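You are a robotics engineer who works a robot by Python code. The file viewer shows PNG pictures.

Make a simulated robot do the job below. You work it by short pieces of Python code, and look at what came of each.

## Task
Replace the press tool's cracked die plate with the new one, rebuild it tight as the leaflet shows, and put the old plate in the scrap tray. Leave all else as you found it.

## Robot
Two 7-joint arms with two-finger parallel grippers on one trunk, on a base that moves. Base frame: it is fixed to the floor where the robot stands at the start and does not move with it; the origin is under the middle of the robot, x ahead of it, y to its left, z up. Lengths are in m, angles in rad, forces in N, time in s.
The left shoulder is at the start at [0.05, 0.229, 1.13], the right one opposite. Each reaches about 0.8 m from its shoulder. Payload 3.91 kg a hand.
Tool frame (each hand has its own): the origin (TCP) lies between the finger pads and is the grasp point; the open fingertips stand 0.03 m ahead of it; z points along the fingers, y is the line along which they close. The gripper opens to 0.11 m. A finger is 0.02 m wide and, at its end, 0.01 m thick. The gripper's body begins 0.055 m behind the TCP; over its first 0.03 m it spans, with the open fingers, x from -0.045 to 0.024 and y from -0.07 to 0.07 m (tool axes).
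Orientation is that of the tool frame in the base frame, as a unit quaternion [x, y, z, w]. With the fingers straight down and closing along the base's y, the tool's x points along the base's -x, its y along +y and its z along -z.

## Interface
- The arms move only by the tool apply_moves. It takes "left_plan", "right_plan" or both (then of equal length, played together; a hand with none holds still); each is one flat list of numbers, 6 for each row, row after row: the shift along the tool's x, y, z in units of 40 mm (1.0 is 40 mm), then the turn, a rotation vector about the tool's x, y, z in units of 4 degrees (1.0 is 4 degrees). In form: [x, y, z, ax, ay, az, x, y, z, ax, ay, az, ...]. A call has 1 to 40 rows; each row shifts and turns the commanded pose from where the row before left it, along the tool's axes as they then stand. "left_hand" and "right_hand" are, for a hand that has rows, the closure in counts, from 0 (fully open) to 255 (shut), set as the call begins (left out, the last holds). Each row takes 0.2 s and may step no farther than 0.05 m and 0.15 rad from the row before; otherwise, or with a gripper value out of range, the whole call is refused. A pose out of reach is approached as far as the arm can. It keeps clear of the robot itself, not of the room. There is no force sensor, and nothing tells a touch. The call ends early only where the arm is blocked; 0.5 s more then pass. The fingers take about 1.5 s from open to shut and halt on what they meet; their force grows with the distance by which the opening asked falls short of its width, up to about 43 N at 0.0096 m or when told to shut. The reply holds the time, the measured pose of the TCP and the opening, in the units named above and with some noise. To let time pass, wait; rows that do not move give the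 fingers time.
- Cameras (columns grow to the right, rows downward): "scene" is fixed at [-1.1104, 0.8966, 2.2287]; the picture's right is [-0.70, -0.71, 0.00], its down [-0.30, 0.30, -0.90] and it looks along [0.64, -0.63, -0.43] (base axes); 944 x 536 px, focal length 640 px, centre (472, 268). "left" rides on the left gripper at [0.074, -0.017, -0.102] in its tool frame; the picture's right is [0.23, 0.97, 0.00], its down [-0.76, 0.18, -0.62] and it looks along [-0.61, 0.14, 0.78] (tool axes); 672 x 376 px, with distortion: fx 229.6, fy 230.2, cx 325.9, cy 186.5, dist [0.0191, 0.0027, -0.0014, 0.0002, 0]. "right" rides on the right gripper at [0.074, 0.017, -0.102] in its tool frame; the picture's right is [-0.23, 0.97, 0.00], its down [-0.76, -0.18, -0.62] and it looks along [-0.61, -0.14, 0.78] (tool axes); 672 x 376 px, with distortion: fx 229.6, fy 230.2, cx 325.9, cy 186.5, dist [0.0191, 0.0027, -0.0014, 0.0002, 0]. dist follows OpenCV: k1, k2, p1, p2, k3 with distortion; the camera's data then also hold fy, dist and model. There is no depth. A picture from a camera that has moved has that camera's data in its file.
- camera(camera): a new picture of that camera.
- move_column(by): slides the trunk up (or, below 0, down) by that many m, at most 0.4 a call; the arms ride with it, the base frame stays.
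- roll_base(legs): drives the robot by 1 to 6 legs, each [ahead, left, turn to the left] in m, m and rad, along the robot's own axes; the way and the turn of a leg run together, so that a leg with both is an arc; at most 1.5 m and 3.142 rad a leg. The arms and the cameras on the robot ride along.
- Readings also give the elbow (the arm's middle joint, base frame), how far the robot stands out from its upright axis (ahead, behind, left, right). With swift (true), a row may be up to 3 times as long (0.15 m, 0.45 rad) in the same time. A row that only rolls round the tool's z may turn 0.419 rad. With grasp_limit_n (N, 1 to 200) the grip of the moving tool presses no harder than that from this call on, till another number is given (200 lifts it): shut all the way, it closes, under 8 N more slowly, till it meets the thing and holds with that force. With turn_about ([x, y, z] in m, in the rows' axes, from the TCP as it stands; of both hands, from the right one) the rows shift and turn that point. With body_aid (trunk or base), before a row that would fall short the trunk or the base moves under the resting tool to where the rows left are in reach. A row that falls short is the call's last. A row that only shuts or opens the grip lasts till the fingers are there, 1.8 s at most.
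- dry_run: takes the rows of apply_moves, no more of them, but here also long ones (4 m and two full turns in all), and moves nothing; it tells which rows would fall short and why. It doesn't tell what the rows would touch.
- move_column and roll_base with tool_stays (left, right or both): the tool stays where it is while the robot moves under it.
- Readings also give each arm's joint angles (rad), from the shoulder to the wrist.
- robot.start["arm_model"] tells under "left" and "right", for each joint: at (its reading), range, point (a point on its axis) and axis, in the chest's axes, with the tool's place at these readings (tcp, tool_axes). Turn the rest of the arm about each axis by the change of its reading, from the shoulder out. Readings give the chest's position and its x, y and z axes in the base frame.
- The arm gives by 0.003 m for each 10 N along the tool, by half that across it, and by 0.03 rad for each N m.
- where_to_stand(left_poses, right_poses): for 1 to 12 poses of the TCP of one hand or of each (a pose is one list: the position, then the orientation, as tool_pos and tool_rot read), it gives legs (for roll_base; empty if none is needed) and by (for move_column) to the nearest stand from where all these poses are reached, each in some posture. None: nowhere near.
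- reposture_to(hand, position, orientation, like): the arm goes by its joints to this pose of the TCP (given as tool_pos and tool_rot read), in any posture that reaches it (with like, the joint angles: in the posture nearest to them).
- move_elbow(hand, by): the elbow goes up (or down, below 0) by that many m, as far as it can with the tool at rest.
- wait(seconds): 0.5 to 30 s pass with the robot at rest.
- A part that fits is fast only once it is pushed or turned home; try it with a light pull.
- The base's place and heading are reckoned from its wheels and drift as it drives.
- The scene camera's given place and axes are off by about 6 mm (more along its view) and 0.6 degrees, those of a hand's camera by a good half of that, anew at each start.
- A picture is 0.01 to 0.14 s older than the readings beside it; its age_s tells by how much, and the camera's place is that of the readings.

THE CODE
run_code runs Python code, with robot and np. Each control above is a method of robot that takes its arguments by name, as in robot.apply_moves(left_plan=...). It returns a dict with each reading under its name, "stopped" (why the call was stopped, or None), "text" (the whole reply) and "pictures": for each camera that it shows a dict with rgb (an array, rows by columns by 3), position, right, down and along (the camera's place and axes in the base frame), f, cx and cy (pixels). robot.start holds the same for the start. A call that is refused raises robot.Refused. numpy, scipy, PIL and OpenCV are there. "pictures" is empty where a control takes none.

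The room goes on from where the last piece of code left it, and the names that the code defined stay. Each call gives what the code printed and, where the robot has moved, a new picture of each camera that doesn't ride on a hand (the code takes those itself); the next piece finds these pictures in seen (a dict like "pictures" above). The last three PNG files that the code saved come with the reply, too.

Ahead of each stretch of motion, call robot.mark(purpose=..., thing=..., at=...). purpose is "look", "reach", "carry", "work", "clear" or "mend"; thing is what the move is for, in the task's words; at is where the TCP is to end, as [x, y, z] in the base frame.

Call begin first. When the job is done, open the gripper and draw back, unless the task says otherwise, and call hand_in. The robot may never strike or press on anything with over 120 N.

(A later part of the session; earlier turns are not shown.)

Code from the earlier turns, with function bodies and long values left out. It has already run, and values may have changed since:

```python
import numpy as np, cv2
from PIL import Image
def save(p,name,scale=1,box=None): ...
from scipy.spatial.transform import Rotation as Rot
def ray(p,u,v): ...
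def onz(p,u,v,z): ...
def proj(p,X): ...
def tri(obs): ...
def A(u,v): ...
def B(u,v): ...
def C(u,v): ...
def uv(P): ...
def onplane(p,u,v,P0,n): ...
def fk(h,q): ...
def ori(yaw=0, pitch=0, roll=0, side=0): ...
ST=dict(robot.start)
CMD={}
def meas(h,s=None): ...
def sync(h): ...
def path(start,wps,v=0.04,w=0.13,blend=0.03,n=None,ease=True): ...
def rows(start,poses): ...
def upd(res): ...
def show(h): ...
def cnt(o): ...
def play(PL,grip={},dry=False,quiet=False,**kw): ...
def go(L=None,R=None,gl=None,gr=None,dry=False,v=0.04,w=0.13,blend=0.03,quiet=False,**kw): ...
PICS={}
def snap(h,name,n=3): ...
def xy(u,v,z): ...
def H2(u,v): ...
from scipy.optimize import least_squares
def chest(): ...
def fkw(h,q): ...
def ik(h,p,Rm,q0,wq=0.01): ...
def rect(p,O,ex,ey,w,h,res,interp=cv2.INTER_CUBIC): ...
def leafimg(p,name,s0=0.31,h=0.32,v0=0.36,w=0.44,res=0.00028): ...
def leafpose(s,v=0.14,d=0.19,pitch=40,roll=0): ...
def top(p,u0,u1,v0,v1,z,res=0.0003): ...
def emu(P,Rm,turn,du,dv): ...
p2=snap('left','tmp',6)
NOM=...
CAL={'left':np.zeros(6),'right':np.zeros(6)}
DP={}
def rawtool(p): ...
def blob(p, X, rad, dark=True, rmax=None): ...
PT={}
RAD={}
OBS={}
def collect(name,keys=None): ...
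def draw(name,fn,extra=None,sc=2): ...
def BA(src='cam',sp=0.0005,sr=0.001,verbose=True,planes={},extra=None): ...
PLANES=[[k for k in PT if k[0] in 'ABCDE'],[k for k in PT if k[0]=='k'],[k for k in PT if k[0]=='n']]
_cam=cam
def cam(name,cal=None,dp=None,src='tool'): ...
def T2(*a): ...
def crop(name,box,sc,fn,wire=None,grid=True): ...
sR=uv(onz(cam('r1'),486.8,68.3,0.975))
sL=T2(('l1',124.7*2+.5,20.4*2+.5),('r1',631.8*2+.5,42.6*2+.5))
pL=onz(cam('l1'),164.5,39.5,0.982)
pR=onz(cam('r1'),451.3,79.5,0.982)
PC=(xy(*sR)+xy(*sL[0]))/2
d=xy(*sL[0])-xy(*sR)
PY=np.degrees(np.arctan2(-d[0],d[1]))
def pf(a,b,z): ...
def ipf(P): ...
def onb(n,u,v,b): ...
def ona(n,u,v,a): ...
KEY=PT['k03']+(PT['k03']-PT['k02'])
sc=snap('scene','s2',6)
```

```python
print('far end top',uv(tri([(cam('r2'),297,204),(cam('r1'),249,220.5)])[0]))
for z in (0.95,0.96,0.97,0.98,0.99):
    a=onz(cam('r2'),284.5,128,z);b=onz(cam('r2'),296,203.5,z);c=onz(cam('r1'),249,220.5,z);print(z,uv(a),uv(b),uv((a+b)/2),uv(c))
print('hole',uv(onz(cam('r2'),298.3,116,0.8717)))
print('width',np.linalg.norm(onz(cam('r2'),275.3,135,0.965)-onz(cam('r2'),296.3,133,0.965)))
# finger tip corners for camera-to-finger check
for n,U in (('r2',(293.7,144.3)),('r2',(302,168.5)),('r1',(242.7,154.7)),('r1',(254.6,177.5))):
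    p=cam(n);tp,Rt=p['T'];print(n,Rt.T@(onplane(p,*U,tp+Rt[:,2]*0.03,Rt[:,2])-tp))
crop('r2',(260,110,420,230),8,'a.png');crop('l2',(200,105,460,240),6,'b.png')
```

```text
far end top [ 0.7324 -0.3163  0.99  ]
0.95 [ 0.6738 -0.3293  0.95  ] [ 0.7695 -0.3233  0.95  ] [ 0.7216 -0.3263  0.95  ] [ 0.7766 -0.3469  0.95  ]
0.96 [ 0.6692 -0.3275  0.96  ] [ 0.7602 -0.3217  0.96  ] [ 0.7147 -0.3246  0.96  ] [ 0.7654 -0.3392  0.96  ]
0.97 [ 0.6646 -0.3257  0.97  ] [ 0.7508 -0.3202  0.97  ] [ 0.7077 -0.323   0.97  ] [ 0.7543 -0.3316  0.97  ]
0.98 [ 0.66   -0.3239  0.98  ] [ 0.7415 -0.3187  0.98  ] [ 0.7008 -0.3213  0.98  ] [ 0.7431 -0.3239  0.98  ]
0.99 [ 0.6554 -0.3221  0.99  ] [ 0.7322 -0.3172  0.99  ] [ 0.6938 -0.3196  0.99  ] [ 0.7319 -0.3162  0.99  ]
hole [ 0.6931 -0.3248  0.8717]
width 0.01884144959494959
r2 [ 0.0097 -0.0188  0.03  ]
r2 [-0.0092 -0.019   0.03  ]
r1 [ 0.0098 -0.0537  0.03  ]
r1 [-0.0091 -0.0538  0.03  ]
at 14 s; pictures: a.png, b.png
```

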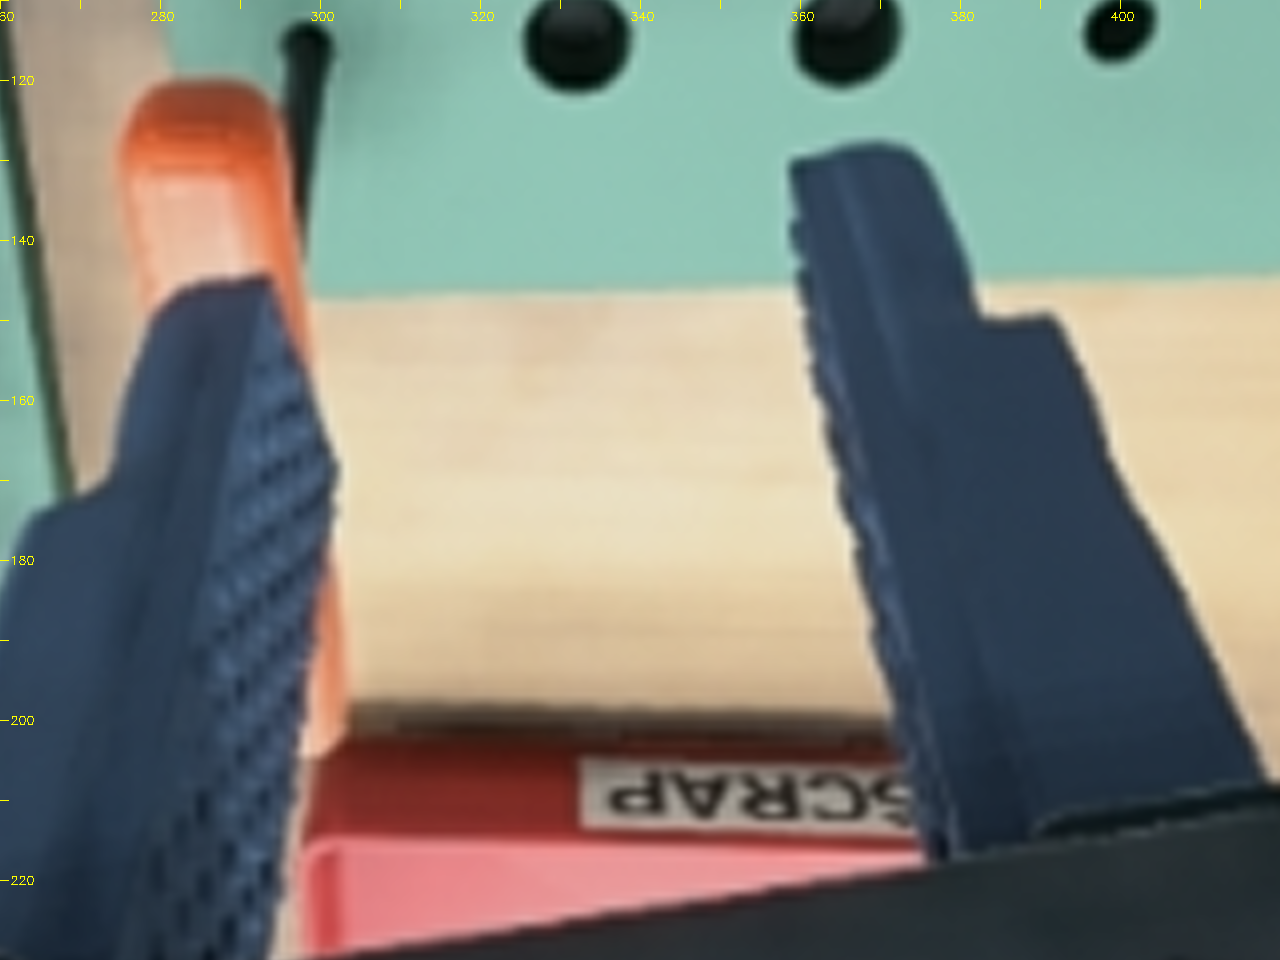

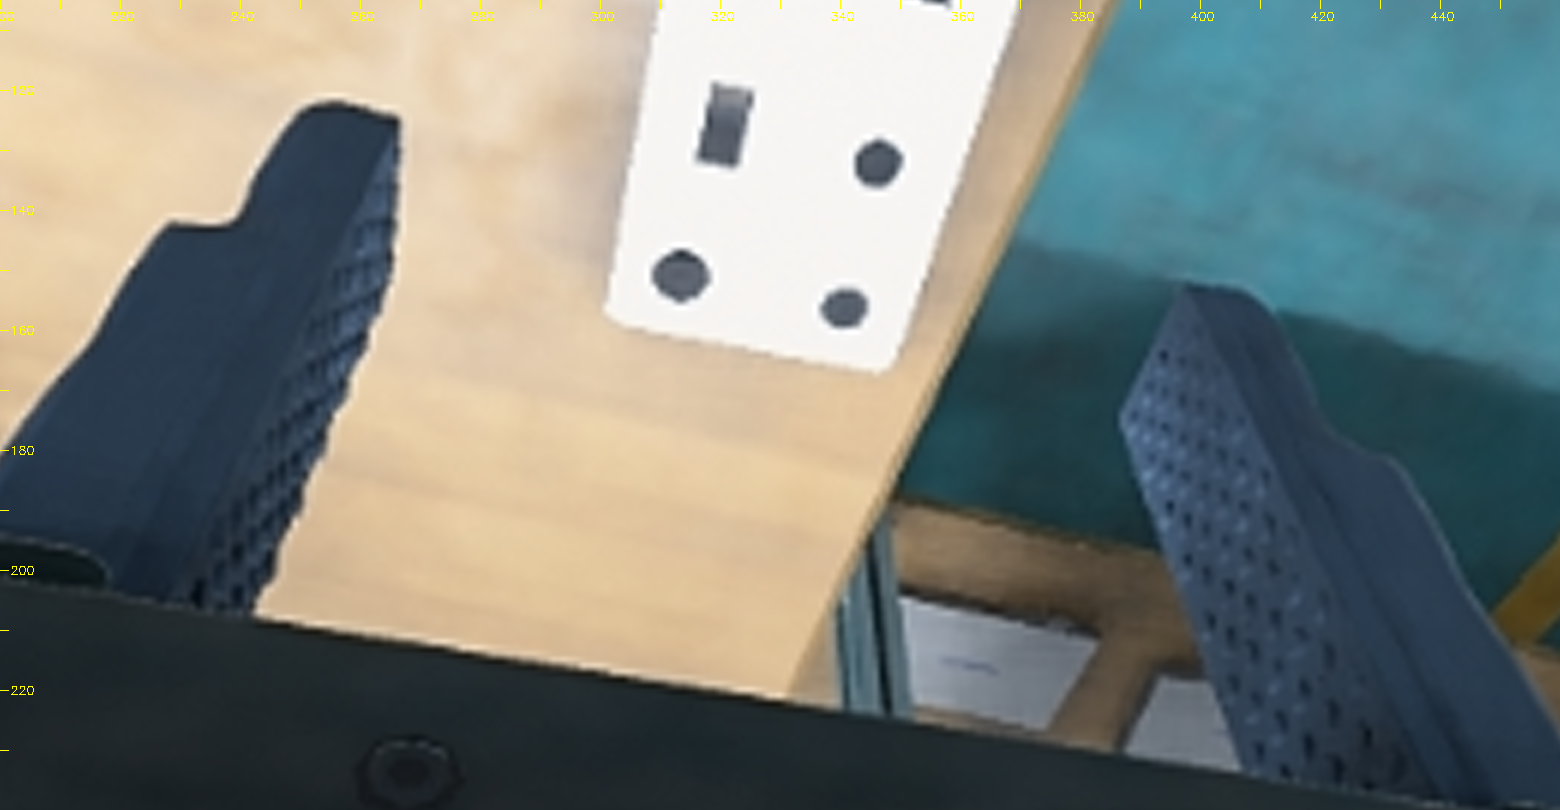

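```python
a=crop('r1',(400,105,440,145),12,None);b=crop('l1',(225,105,265,145),12,None);c=crop('l1',(392,145,432,185),12,None)
Image.fromarray(np.hstack([a,b,c])).save('a.png')
```

```text
at 14 s; pictures: a.png
```

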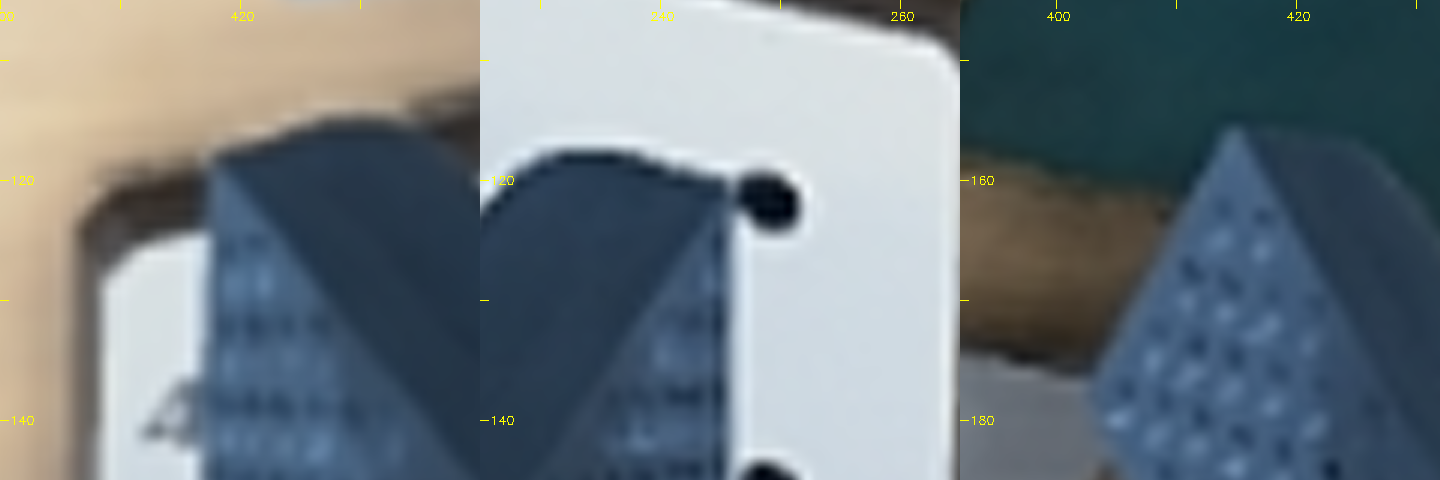

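```python
FING={'right':[((293.7,144.3),1,-0.0399),((302,168.5),-1,-0.0399),((358.8,130.2),1,0.0399),((242.7,154.7),1,-0.1099),((254.6,177.5),-1,-0.1099),((417.6,118.2),1,0.1099)],
      'left':[((266.5,124.7),1,-0.0851),((397,152.2),1,0.0851),((386.5,174.3),-1,0.0851),((246,120.3),1,-0.1098),((414.6,155.5),1,0.1098),((402.7,178),-1,0.1098)]}
def toolcam(h,cal=None):
    cal=CAL[h] if cal is None else cal;Rc=Rot.from_rotvec(cal[3:]).as_matrix()@NOM[h][1];q=dict(PICS['l1' if h=='left' else 'r1'])
    q.update(position=NOM[h][0]+cal[:3],right=Rc[:,0],down=Rc[:,1],along=Rc[:,2]);return q
def fingres(cal,X=None,ki=None):
    r=[]
    for h in FING:
        p=toolcam(h,cal[h])
        for U,sx,o in FING[h]: r.append((proj(p,[sx*0.0096,o/2,0.03])[0]-U)/0.6)
    return np.concatenate(r)
for h in FING:
    for U,sx,o in FING[h]: print(h,onz(toolcam(h),*U,0.03),o/2)
BA('tool',planes=PLANES,extra=fingres)
for h in FING:
    for U,sx,o in FING[h]: print(h,onz(toolcam(h),*U,0.03),o/2)
NP=np.mean([PT[k] for k in ('nS1','nD1','nD0','nS0')],0);d=PT['nS1']+PT['nD1']-PT['nS0']-PT['nD0'];NY=np.degrees(np.arctan2(d[1],d[0]))
print(uv(NP),NY,np.linalg.norm(d)/2,np.linalg.norm(PT['nS1']-PT['nD1']),np.linalg.norm(PT['nS0']-PT['nD0']))
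print('table',T2(('l1',484,141),('l2',262,214)),T2(('r1',777,182),('r2',974,171)))
print([ (k,round(blob(cam('l2'),PT[k],RAD[k])[1]*1000,2)) for k in PLANES[2]],[ (k,round(blob(cam('r2'),PT[k],RAD[k])[1]*1000,2)) for k in ('k00','k02','k10','k11')])
for P in (xy(0.60,0.19,0.88),xy(0.60,0.18,0.88),xy(0.62,0.18,0.88)):
  for rl in (0,90): print(ik('right',P,ori(PY,0,rl),np.array([1.4,0,-1.5,1.4,-1.7,1.5,-1])))
```

```text
right [ 0.0097 -0.0188  0.03  ] -0.01995
right [-0.0092 -0.019   0.03  ] -0.01995
right [0.01   0.0228 0.03  ] 0.01995
right [ 0.0098 -0.0537  0.03  ] -0.05495
right [-0.0091 -0.0538  0.03  ] -0.05495
right [0.0097 0.0573 0.03  ] 0.05495
left [ 0.0097 -0.0417  0.03  ] -0.04255
left [0.0095 0.0443 0.03  ] 0.04255
left [-0.0089  0.0444  0.03  ] 0.04255
left [ 0.0097 -0.054   0.03  ] -0.0549
left [0.0097 0.0569 0.03  ] 0.0549
left [-0.0094  0.0571  0.03  ] 0.0549
cost 12.308735805015182
left [-0.13 -2.75 -1.02] [0.04 0.09 0.35] sd [0.39 0.41 0.49] [0.11 0.14 0.1 ]
right [-1.54 -2.6   2.67] [ 0.06  0.01 -0.32] sd [0.37 0.39 0.53] [0.1  0.12 0.1 ]
l1 18 rms px 0.05 [-0.08 -0.14 -0.1 ] [-0.02 -0.02  0.03] []
r1 19 rms px 0.04 [-0.14  0.11  0.12] [0.01 0.   0.  ] []
l2 19 rms px 0.04 [0.1  0.1  0.15] [ 0.01  0.03 -0.03] []
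r2 21 rms px 0.03 [ 0.12 -0.06 -0.16] [-0. -0. -0.] []
right [ 0.0094 -0.0203  0.03  ] -0.01995
right [-0.0093 -0.0204  0.03  ] -0.01995
right [0.0097 0.0208 0.03  ] 0.01995
right [ 0.0094 -0.0548  0.03  ] -0.05495
right [-0.0093 -0.0548  0.03  ] -0.05495
right [0.0094 0.0549 0.03  ] 0.05495
left [ 0.0095 -0.0427  0.03  ] -0.04255
left [0.0093 0.0425 0.03  ] 0.04255
left [-0.0089  0.0425  0.03  ] 0.04255
left [ 0.0095 -0.0549  0.03  ] -0.0549
left [0.0095 0.0549 0.03  ] 0.0549
left [-0.0094  0.0551  0.03  ] 0.0549
[0.6094 0.3326 0.8626] 17.48737314859207 0.09818321543928586 0.03210695216305784 0.03191796675769674
table (array([0.6729, 0.1257, 0.8481]), array([0., 0.])) (array([ 0.6577, -0.0948,  0.8484]), array([0., 0.]))
[('nS1', np.float64(8.89)), ('nD1', np.float64(10.84)), ('nP1', np.float64(8.77)), ('nP0', np.float64(8.92)), ('nD0', np.float64(10.45)), ('nS0', np.float64(8.71))] [('k00', np.float64(10.71)), ('k02', np.float64(16.89)), ('k10', np.float64(8.29)), ('k11', np.float64(8.36))]
(array([ 1.3931, -0.3543, -1.6257,  1.2544, -1.7312,  1.5259, -1.445 ]), np.float64(5.126647217000067e-05))
(array([ 1.3243, -0.3528, -1.5582,  1.2545, -1.821 ,  1.5912,  0.1121]), np.float64(7.401953570201583e-05))
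(array([ 1.3949, -0.3191, -1.6265,  1.3041, -1.7318,  1.5269, -1.4305]), np.float64(4.401966505823904e-05))
(array([ 1.3218, -0.3176, -1.5561,  1.3042, -1.8232,  1.597 ,  0.1255]), np.float64(7.610420268550227e-05))
(array([ 1.3975, -0.3214, -1.6189,  1.2352, -1.7282,  1.5235, -1.4976]), np.float64(5.5533809075823447e-05))
(array([ 1.3342, -0.3205, -1.5522,  1.2353, -1.8134,  1.5843,  0.0609]), np.float64(6.997417291407182e-05))
at 14 s; pictures: none, as the robot has not moved
```

```python
sR=onz(cam('r1'),486.8,68.3,0.9738);sL=tri([(cam('l1'),124.7,20.4),(cam('r1'),631.8,42.6)])[0];sR=onz(cam('r1'),486.8,68.3,sL[2])
PC=(sR+sL)/2;PC[2]=0;d=sL-sR;PY=np.degrees(np.arctan2(-d[0],d[1]));print(uv(PC),PY,np.linalg.norm(d),sL[2])
ZT=0.8485
def mark(p,t,at): robot.mark(purpose=p,thing=t,at=[round(float(x),4) for x in at])
def hold(h,g,n=1,**kw): return play({h:[CMD[h]]*n},{h:g},**kw)
def up(P,d): return np.array(P)+[0,0,d]
sync('left')
G=np.array([NP[0],NP[1],ZT+0.0335]);RG=ori(NY)
mark('reach','new die plate',G)
go(L=[(up(G,0.04),RG),(G,RG,0.02)],gl=cnt(0.078))
snap('left','l3',4);crop('l3',(200,40,480,240),4,'a.png')
print(meas('left')[1].T@(NP-meas('left')[0]))
```

```text
[0.6071 0.0188 0.    ] 9.210073641177257 0.10850063936768752 0.9737933213289196
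left t=15.3 pos [0.5157 0.4633 0.8836] err mm [ 0.  -1.5  1.6] rot err deg [0.11 0.02 0.  ] open 0.0779 q [ 1.25  1.41 -1.44  2.18  1.43 -1.45  0.83]
[-0.0004  0.0014  0.021 ]
at 15 s; pictures: scene, a.png
```

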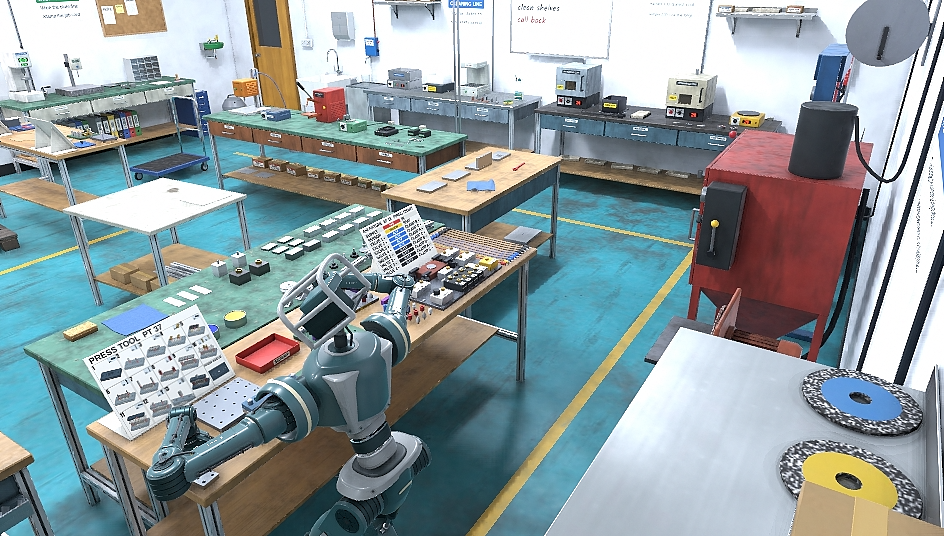

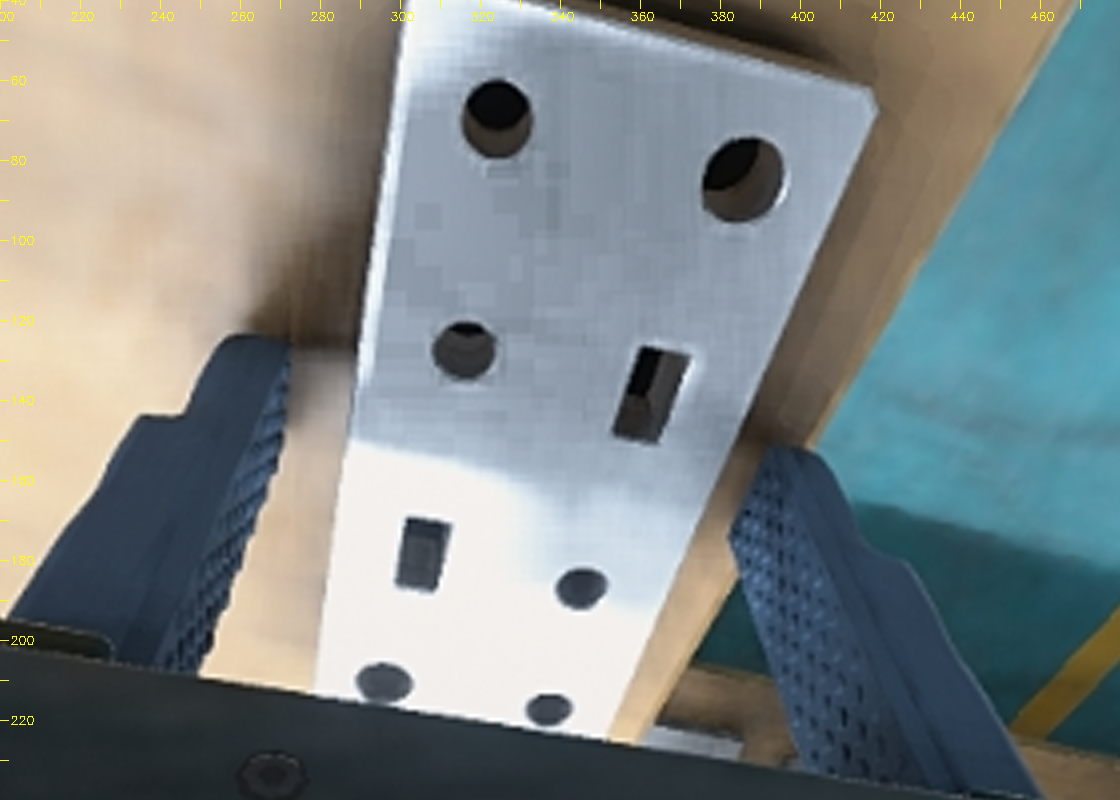

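```python
print(collect('l3',PLANES[2]).keys())
def localmodel(keys,O,yaw):
    Q=Rot.from_euler('z',yaw,degrees=True).as_matrix();return {k:Q.T@(PT[k]-O) for k in keys}
DIE=localmodel(PLANES[2],NP,NY);print(DIE)
def fitpose(p,model,obs,t0,R0,fixtilt=False):
    ks=[k for k in obs if k in model];M=np.array([model[k] for k in ks]);U=np.array([obs[k] for k in ks])
    def f(x): return np.r_[(proj(p,M@(Rot.from_rotvec(x[3:]).as_matrix()@R0).T+t0+x[:3])-U).ravel()/0.15,x[3:5]/(1e-5 if fixtilt else 0.1)]
    s=least_squares(f,np.zeros(6),x_scale=0.001,loss='soft_l1');return t0+s.x[:3],Rot.from_rotvec(s.x[3:]).as_matrix()@R0,np.sqrt((s.fun[:-2]**2).mean())*0.15
def Rz(a): return Rot.from_euler('z',a,degrees=True).as_matrix()
def eul(Rm): return Rot.from_matrix(Rm).as_euler('xyz',degrees=True).round(2)
t,Rm,e=fitpose(cam('l3'),DIE,OBS['l3'],NP,Rz(NY));print((t-NP)*1000,eul(Rm),e)
mark('reach','new die plate',G)
hold('left',255)
NEWP=xy(0.60,0.206,0);RP=ori(PY,0,90)
Lw=[(up(G,0.025),RG,0.02),(xy(0.603,0.24,G[2]+0.03),RP),(up(NEWP,G[2]+0.015),RP,0.02)]
go(L=Lw,dry=True)
mark('carry','new die plate',up(NEWP,G[2]))
go(L=Lw,w=0.14)
snap('left','l4',4);crop('l4',(0,0,672,260),2.5,'a.png')
```

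```text
dict_keys(['nP1', 'nP0', 'nD0', 'nS0'])
{'nS1': array([0.0491, 0.0161, 0.    ]), 'nD1': array([ 0.0491, -0.0161, -0.    ]), 'nP1': array([0.019 , 0.0141, 0.    ]), 'nP0': array([-0.019, -0.014, -0.   ]), 'nD0': array([-0.0491,  0.016 ,  0.    ]), 'nS0': array([-0.0491, -0.016 , -0.    ])}
[ 0.491  -0.7411  0.0632] [-0.2  -0.16 17.44] 0.020520652785637677
left t=16.4 pos [0.5157 0.4636 0.8835] err mm [ 0.  -1.2  1.5] rot err deg [ 0.13 -0.1   0.  ] open 0.0576 q [ 1.25  1.41 -1.44  2.17  1.42 -1.45  0.83]
18 rows: every row is in reach
left t=20.2 pos [0.5334 0.3381 0.8988] err mm [-2.5 -1.3  1.8] rot err deg [-0.26  0.22 -0.04] open 0.0576 q [ 1.36  1.07 -1.49  2.3   1.44 -1.56 -0.42]
at 20 s; pictures: scene, a.png
```

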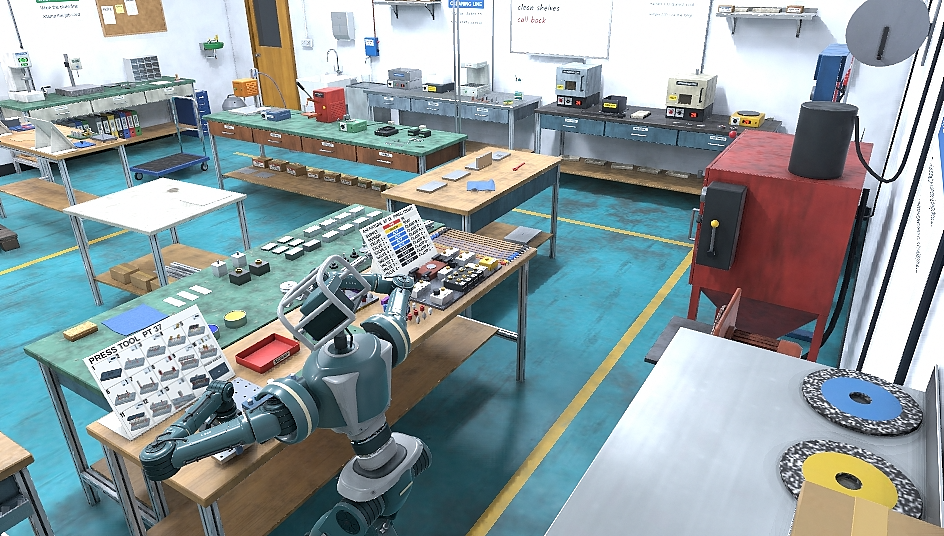

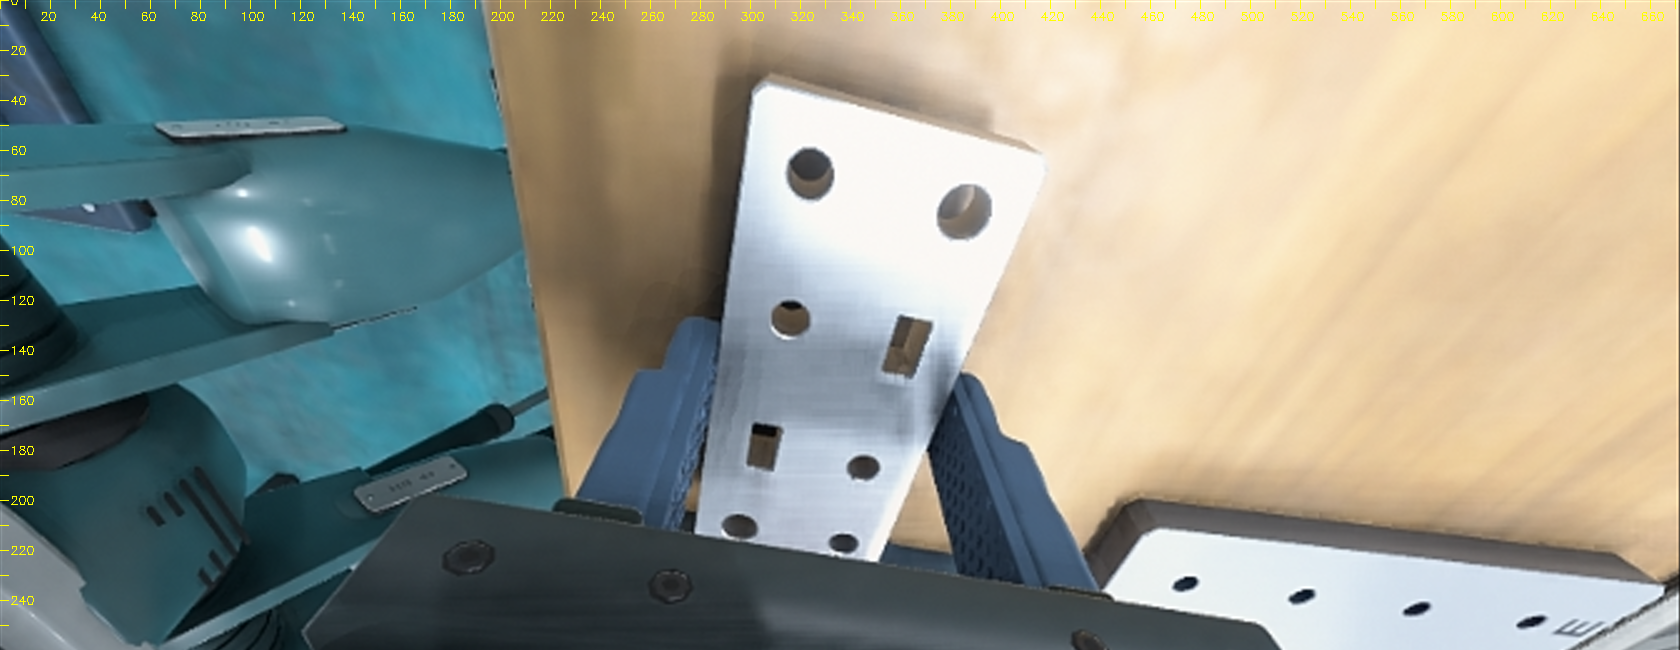

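```python
print(collect('l4',PLANES[0]).keys())
sync('left')
P=up(NEWP,0.8830)
go(L=[(P,RP,0.012)])
mark('clear','new die plate',P)
hold('left',cnt(0.078))
snap('left','l5',4)
Lw=[(up(P,0.06),RP),(xy(0.603,0.19,1.05),RP),(pf(0,0.02,1.05),RP)]
go(L=Lw,dry=True)
mark('reach','upper half of the press tool',Lw[-1][0])
go(L=Lw,blend=0.06)
snap('left','l6',6);crop('l6',(0,0,672,260),2.8,'a.png');crop('l5',(0,0,672,260),2.5,'b.png')
```

```text
dict_keys(['E4', 'E3', 'E2', 'E1'])
left t=21.2 pos [0.5354 0.3394 0.8833] err mm [-0.5 -0.   0.3] rot err deg [ 0.    0.   -0.13] open 0.0576 q [ 1.33  1.06 -1.51  2.29  1.38 -1.54 -0.42]
left t=21.9 pos [0.5363 0.3391 0.8835] err mm [ 0.4 -0.3  0.5] rot err deg [ 0.01 -0.16 -0.13] open 0.0777 q [ 1.33  1.06 -1.51  2.29  1.38 -1.53 -0.43]
9 rows: every row is in reach
left t=24.2 pos [0.5851 0.1776 1.0497] err mm [ 2.1 -1.1 -0.3] rot err deg [ 0.09 -0.07 -0.04] open 0.0777 q [ 1.76  0.43 -1.4   2.    1.83 -1.73 -0.04]
at 24 s; pictures: scene, a.png, b.png
```

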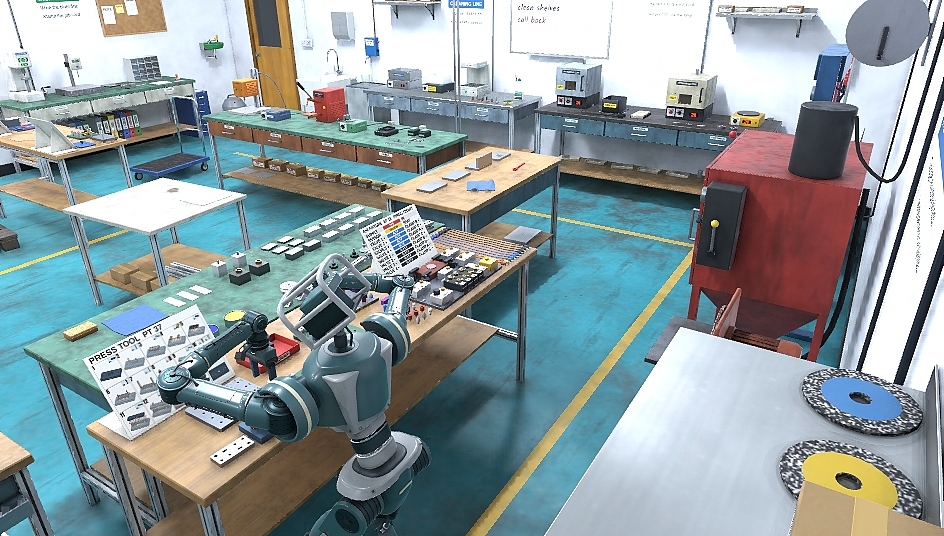

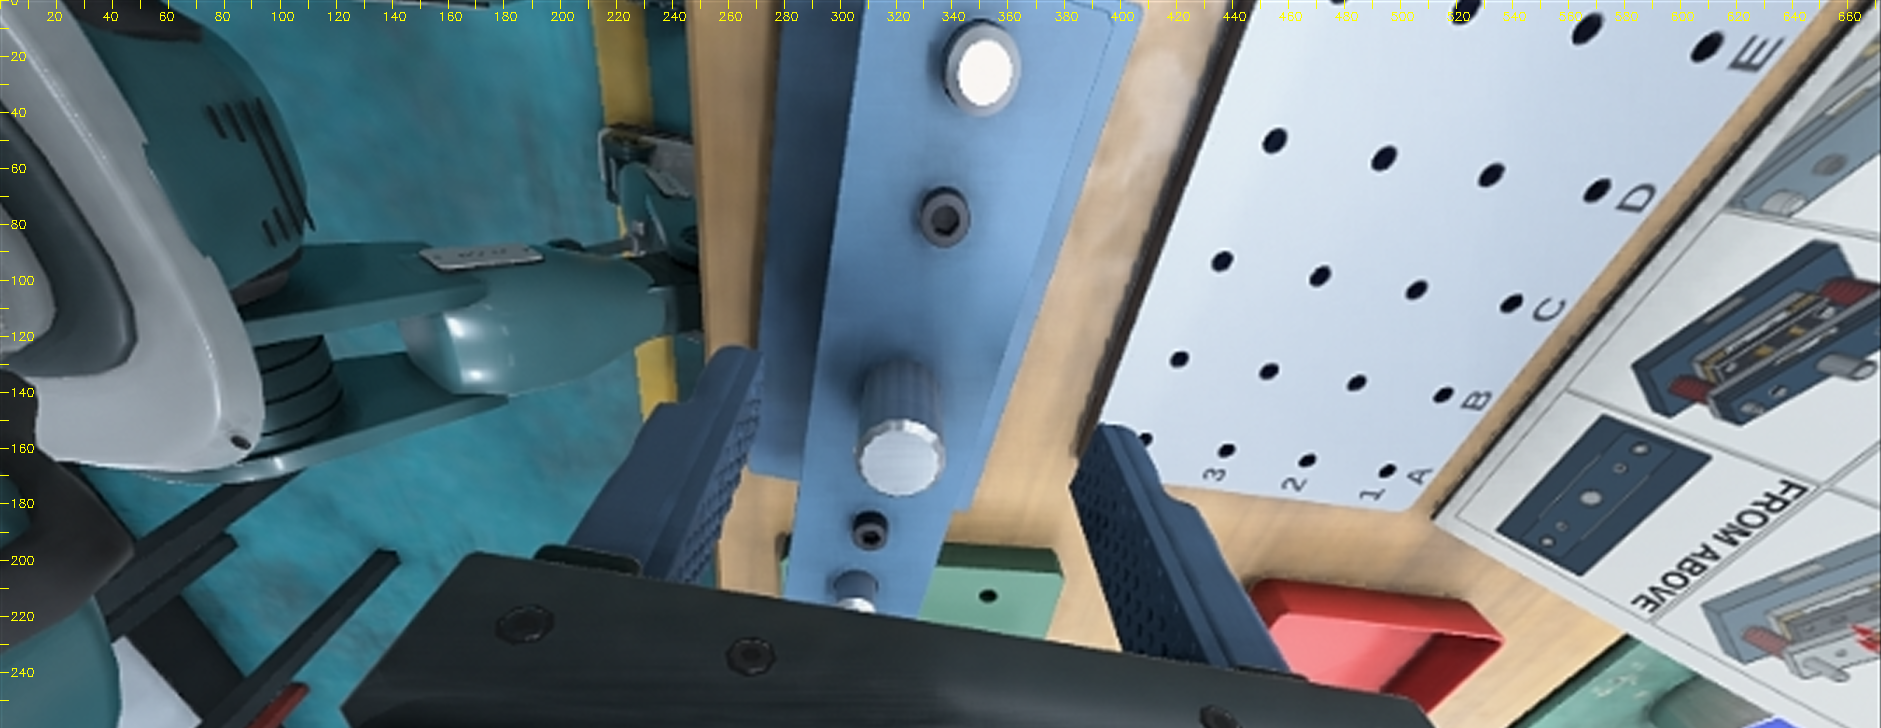

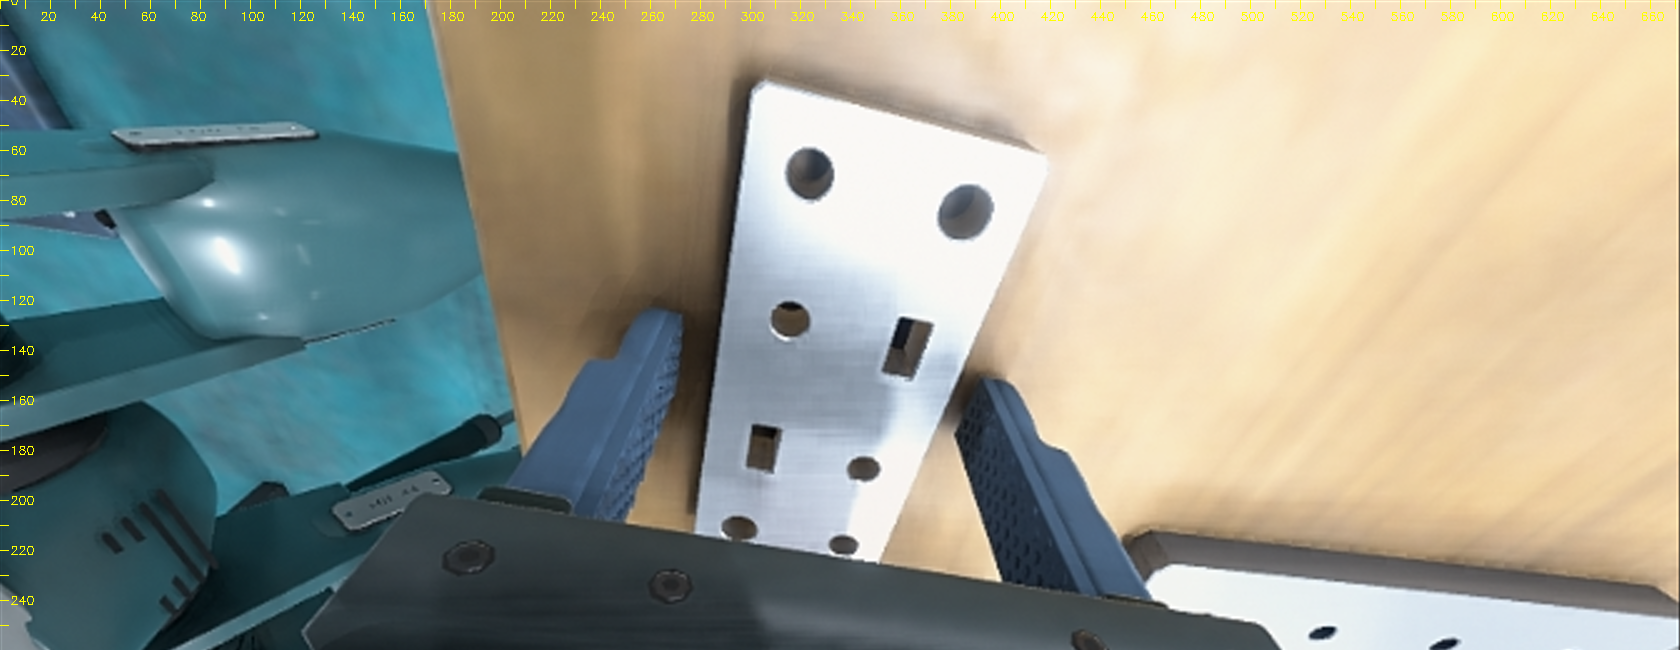

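```python
STATIC=PLANES[0]+PLANES[1]
print(collect('l6',STATIC).keys())
BA('tool',planes=PLANES,extra=fingres)
def circ(P,r,n=32): 
    t=np.linspace(0,2*np.pi,n+1);return np.array(P)+np.c_[r*np.cos(t),r*np.sin(t),0*t]
def boxw(a0,a1,b0,b1,z,f=None):
    f=f or pf;return np.array([f(a0,b0,z),f(a1,b0,z),f(a1,b1,z),f(a0,b1,z),f(a0,b0,z)])
def dens(W,n=8): return np.concatenate([np.linspace(W[i],W[i+1],n) for i in range(len(W)-1)])
sL,e=tri([(cam('l1'),124.7,20.4),(cam('r1'),631.8,42.6),(cam('l6'),337.5,78.7)]);print(ipf(sL),e)
sR,e=tri([(cam('r1'),486.8,68.3),(cam('l6'),311,192)]);print(ipf(sR),e)
pL,e=tri([(cam('l1'),164.5,39.5),(cam('l6'),351.7,25.5)]);print(ipf(pL),e)
sh,e=tri([(cam('r1'),587,69),(cam('l6'),321.5,165)]);print(ipf(sh),e)
W=[dens(boxw(-.029,.029,-.102,.102,0.9665)),dens(boxw(-.06,.06,-.11,.11,0.8705))]+[circ(pf(0,s*.086,0.9665),.008) for s in(1,-1)]+[circ(pf(0,s*.054,0.9738),.0065) for s in(1,-1)]+[circ(pf(0,0,0.9665),.012)]
crop('l6',(250,0,430,230),5,'a.png',W);crop('r1',(370,0,672,120),6,'b.png',W)
```

```text
dict_keys(['A3', 'A2', 'A1', 'B4', 'B3', 'B2', 'B1', 'C4', 'C3', 'C2', 'C1', 'D4', 'D3', 'D2', 'D1', 'E1', 'k00'])
cost 20.41660258609256
left [ 0.09 -2.65 -1.75] [0.1  0.19 0.36] sd [0.3  0.26 0.41] [0.06 0.08 0.08]
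right [-1.45 -2.81  2.52] [ 0.    0.02 -0.38] sd [0.34 0.34 0.48] [0.09 0.1  0.08]
l1 18 rms px 0.05 [ 0.   -0.43 -0.17] [-0.03 -0.03  0.03] []
r1 19 rms px 0.05 [-0.29 -0.1   0.09] [-0.    0.01 -0.01] []
l2 19 rms px 0.05 [ 0.08 -0.48  0.17] [ 0.01  0.03 -0.04] []
r2 21 rms px 0.04 [-0.09 -0.06 -0.2 ] [ 0.   -0.    0.01] []
l3 4 rms px 0.02 [-0.6   0.    0.06] [ 0.  0. -0.] []
l4 4 rms px 0.07 [0.53 0.62 0.17] [ 0.01 -0.02  0.01] []
l6 17 rms px 0.04 [ 0.36  0.51 -0.11] [0.   0.01 0.01] []
[-0.0006  0.0536  0.9744] [6.756746609291898e-05, 0.0002871296661774134, 0.00029590036032574904]
[-0.0003 -0.0548  0.9746] [0.0004448801067404017, 0.000444880106740342]
[-0.0001  0.0859  0.9841] [0.00020392183592502874, 0.00020392183592505016]
[-0.0001 -0.0009  1.0061] [6.12385878191649e-06, 6.123858781972303e-06]
at 24 s; pictures: a.png, b.png
```

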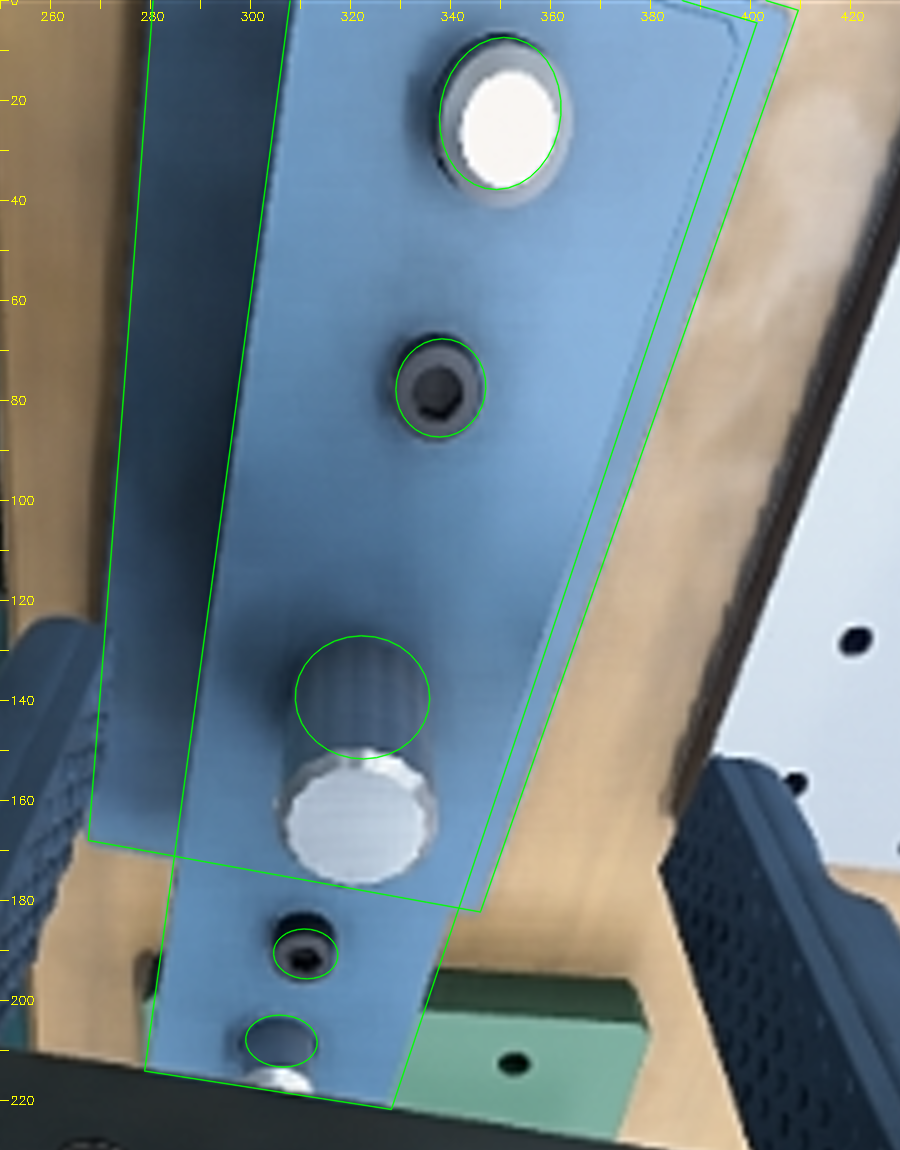

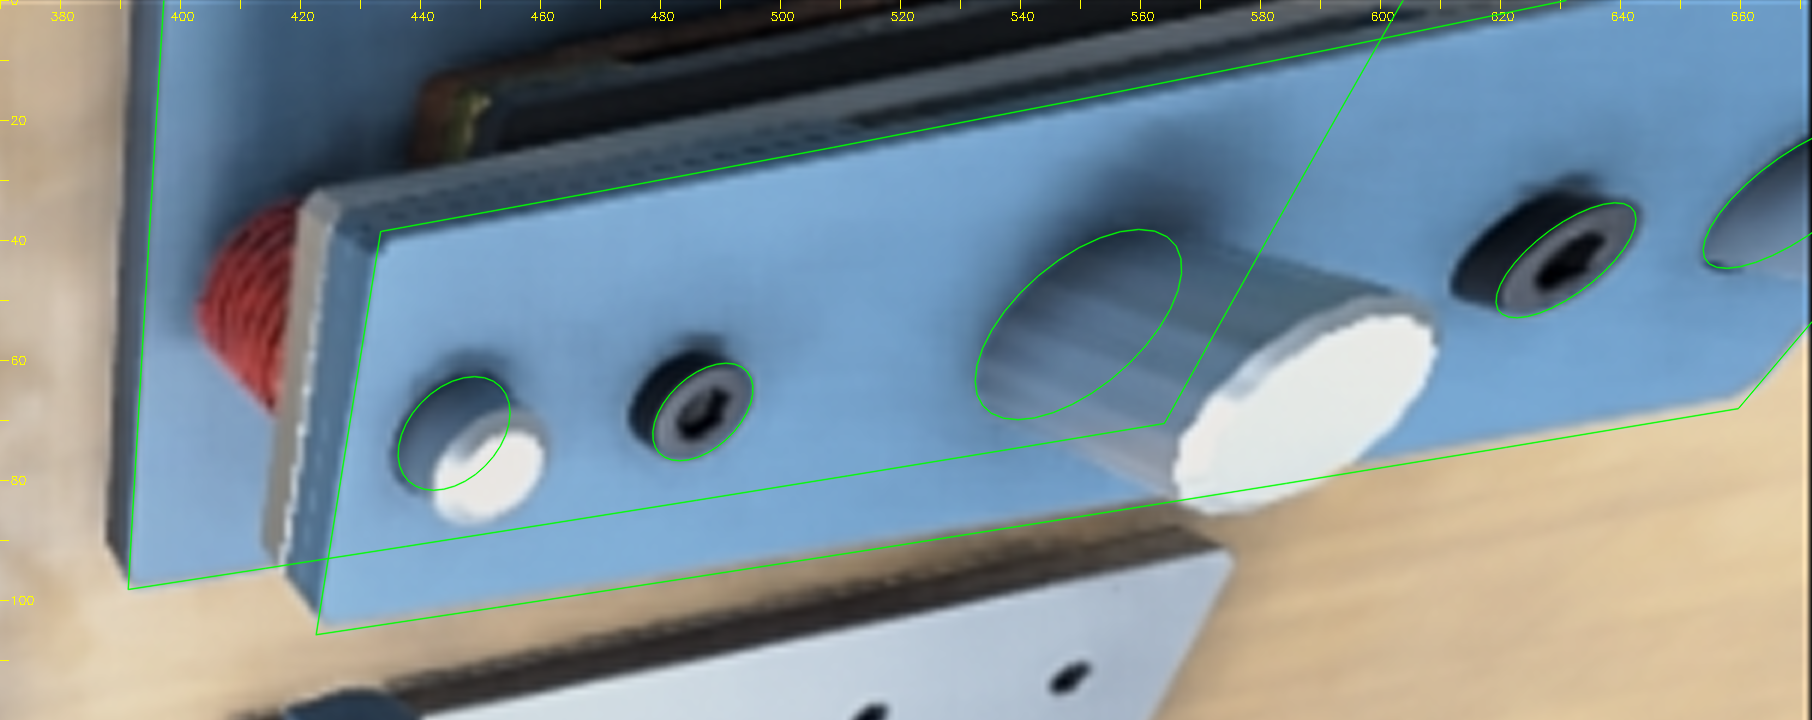

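```python
PC=pf(-0.0003,-0.0005,0)
sync('left')
GT=pf(0,0,0.961)
mark('reach','upper half of the press tool',GT)
go(L=[(up(GT,0.05),RP),(GT,RP,0.022)])
e=GT-meas('left')[0];print('off',e*1000)
hold('left',255)
snap('left','l7',4);snap('right','r3',4)
TOPGRIP=(meas('left'),CMD['left'])
mark('work','upper half of the press tool',up(GT,0.008))
go(L=[(up(CMD['left'][0],0.008),None,0.004)],v=0.004)
snap('left','l8',4);snap('right','r4',4)
Image.fromarray(np.hstack([crop('r3',(470,0,672,120),4,None),crop('r4',(470,0,672,120),4,None)])).save('a.png')
Image.fromarray(np.hstack([crop('l7',(200,0,480,240),3,None),crop('l8',(200,0,480,240),3,None)])).save('b.png')
```

```text
left t=25.6 pos [0.5855 0.1585 0.9614] err mm [-0.5  0.   0.4] rot err deg [-0.07 -0.09 -0.04] open 0.0777 q [ 1.62  0.39 -1.55  2.04  1.63 -1.59  0.01]
off [ 0.5096 -0.0434 -0.4   ]
left t=26.7 pos [0.5856 0.1584 0.9613] err mm [-0.4 -0.1  0.3] rot err deg [-0.07 -0.09 -0.04] open 0.056 q [ 1.62  0.38 -1.55  2.04  1.63 -1.59  0.01]
left t=27.6 pos [0.5852 0.1589 0.9613] err mm [-0.8  0.4 -7.7] rot err deg [-0.07 -0.09 -0.04] open 0.056 q [ 1.62  0.39 -1.55  2.05  1.63 -1.59  0.01]
at 28 s; pictures: scene, a.png, b.png
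```

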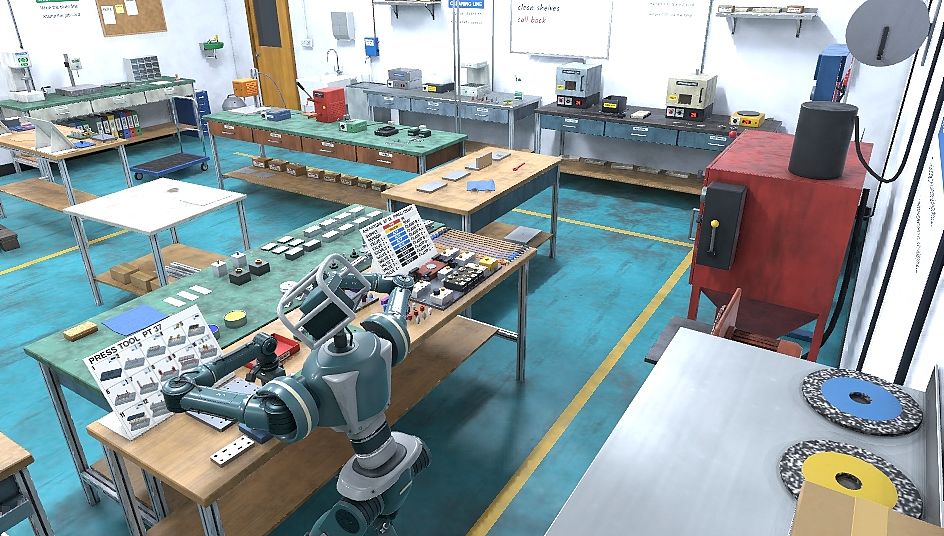

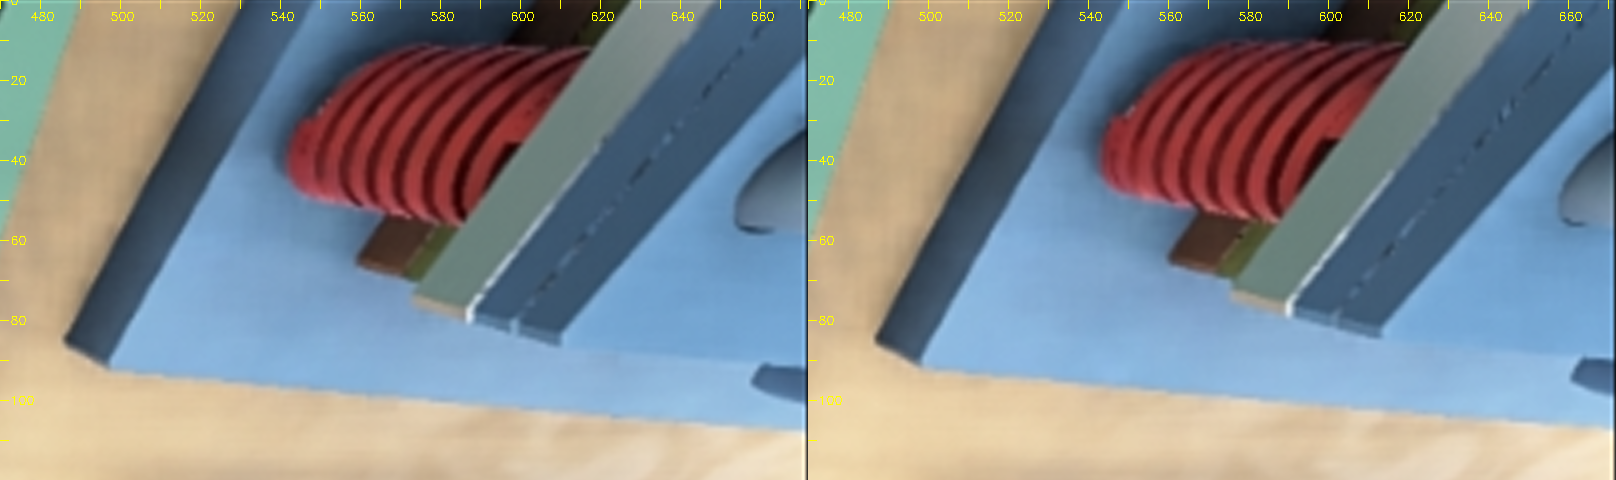

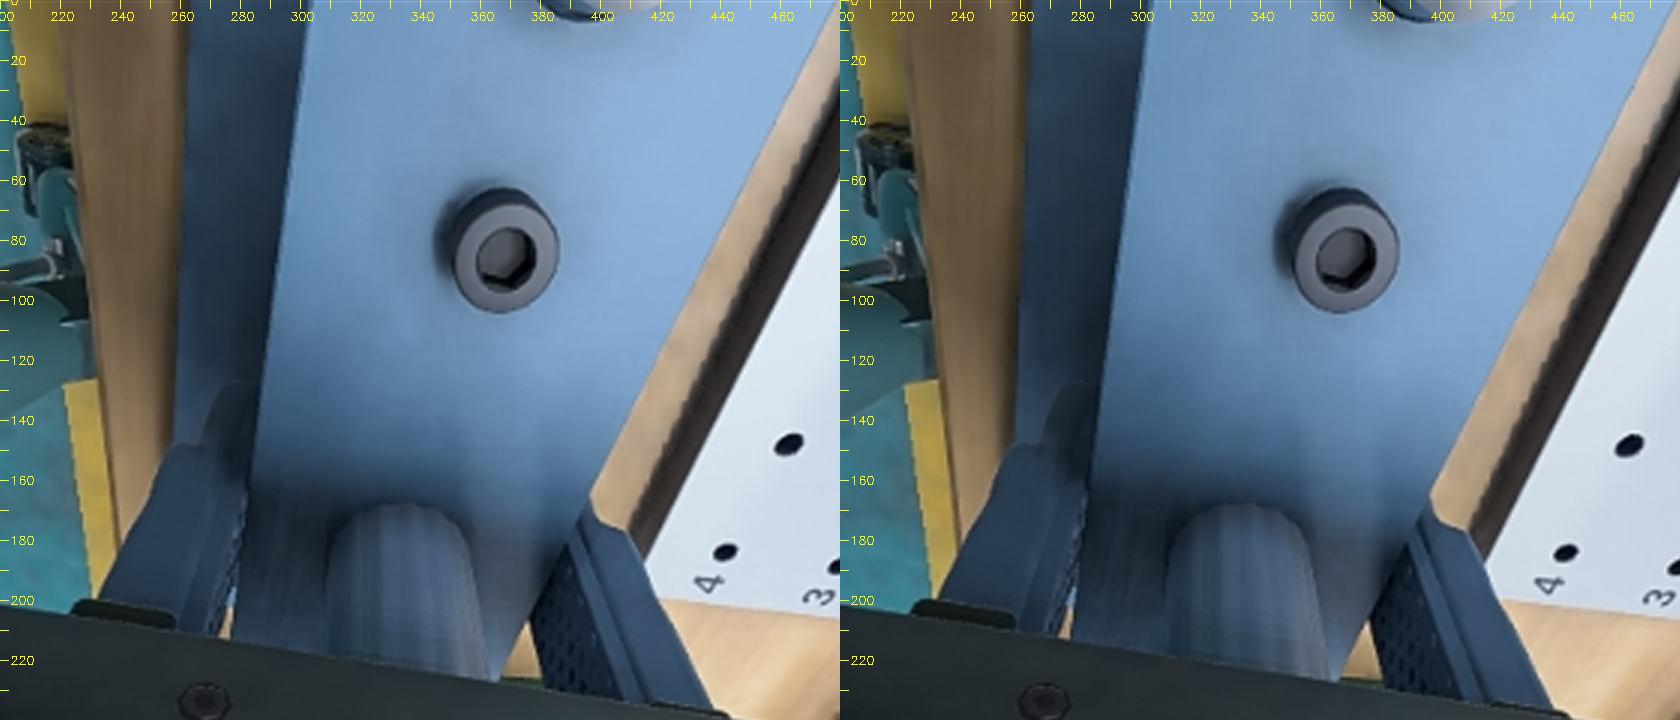

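```python
def shift(a,b,box):
    x0,y0,x1,y1=box;A_=cv2.cvtColor(PICS[a]['rgb'],cv2.COLOR_RGB2GRAY).astype(np.float32);B_=cv2.cvtColor(PICS[b]['rgb'],cv2.COLOR_RGB2GRAY).astype(np.float32)
    M=np.array([[1,0,x0],[0,1,y0]],np.float32)
    try: cc,M=cv2.findTransformECC(A_[y0:y1,x0:x1],B_,M,cv2.MOTION_TRANSLATION,(3,100,1e-5),None,1)
    except Exception as e: return None
    return (M[:,2]-[x0,y0]).round(2)
for n,b in dict(rack=(390,55,460,125),grey=(490,140,640,190),basecorner=(480,70,510,100),spring=(538,15,570,52),die=(552,58,572,72),topplate=(585,70,620,92),pillar=(648,35,671,62)).items(): print(n,shift('r3','r4',b))
for n,b in dict(screw=(345,55,395,110),grey=(430,135,600,200),baseedge=(250,20,275,110)).items(): print('L',n,shift('l7','l8',b))
print(ST['chest position'],PICS['r3']['tool'][0],PICS['r4']['tool'][0],PICS['l7']['position'],PICS['l8']['position'])
```

```text
rack [ 0.72 -0.51]
grey [ 0.85 -0.27]
basecorner [ 0.79 -0.46]
spring [ 1.34 -0.95]
die [ 1.05 -0.67]
topplate [ 2.82 -1.45]
pillar [ 3.42 -1.57]
L screw [0.01 0.01]
L grey [0.09 0.4 ]
L baseedge [0.16 3.54]
[0.2644, 0.0515, 1.1297] [ 0.7056 -0.1308  1.0512] [ 0.7065 -0.1313  1.0509] [0.5553 0.228  1.065 ] [0.5549 0.2285 1.065 ]
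at 28 s; pictures: none, as the robot has not moved
```

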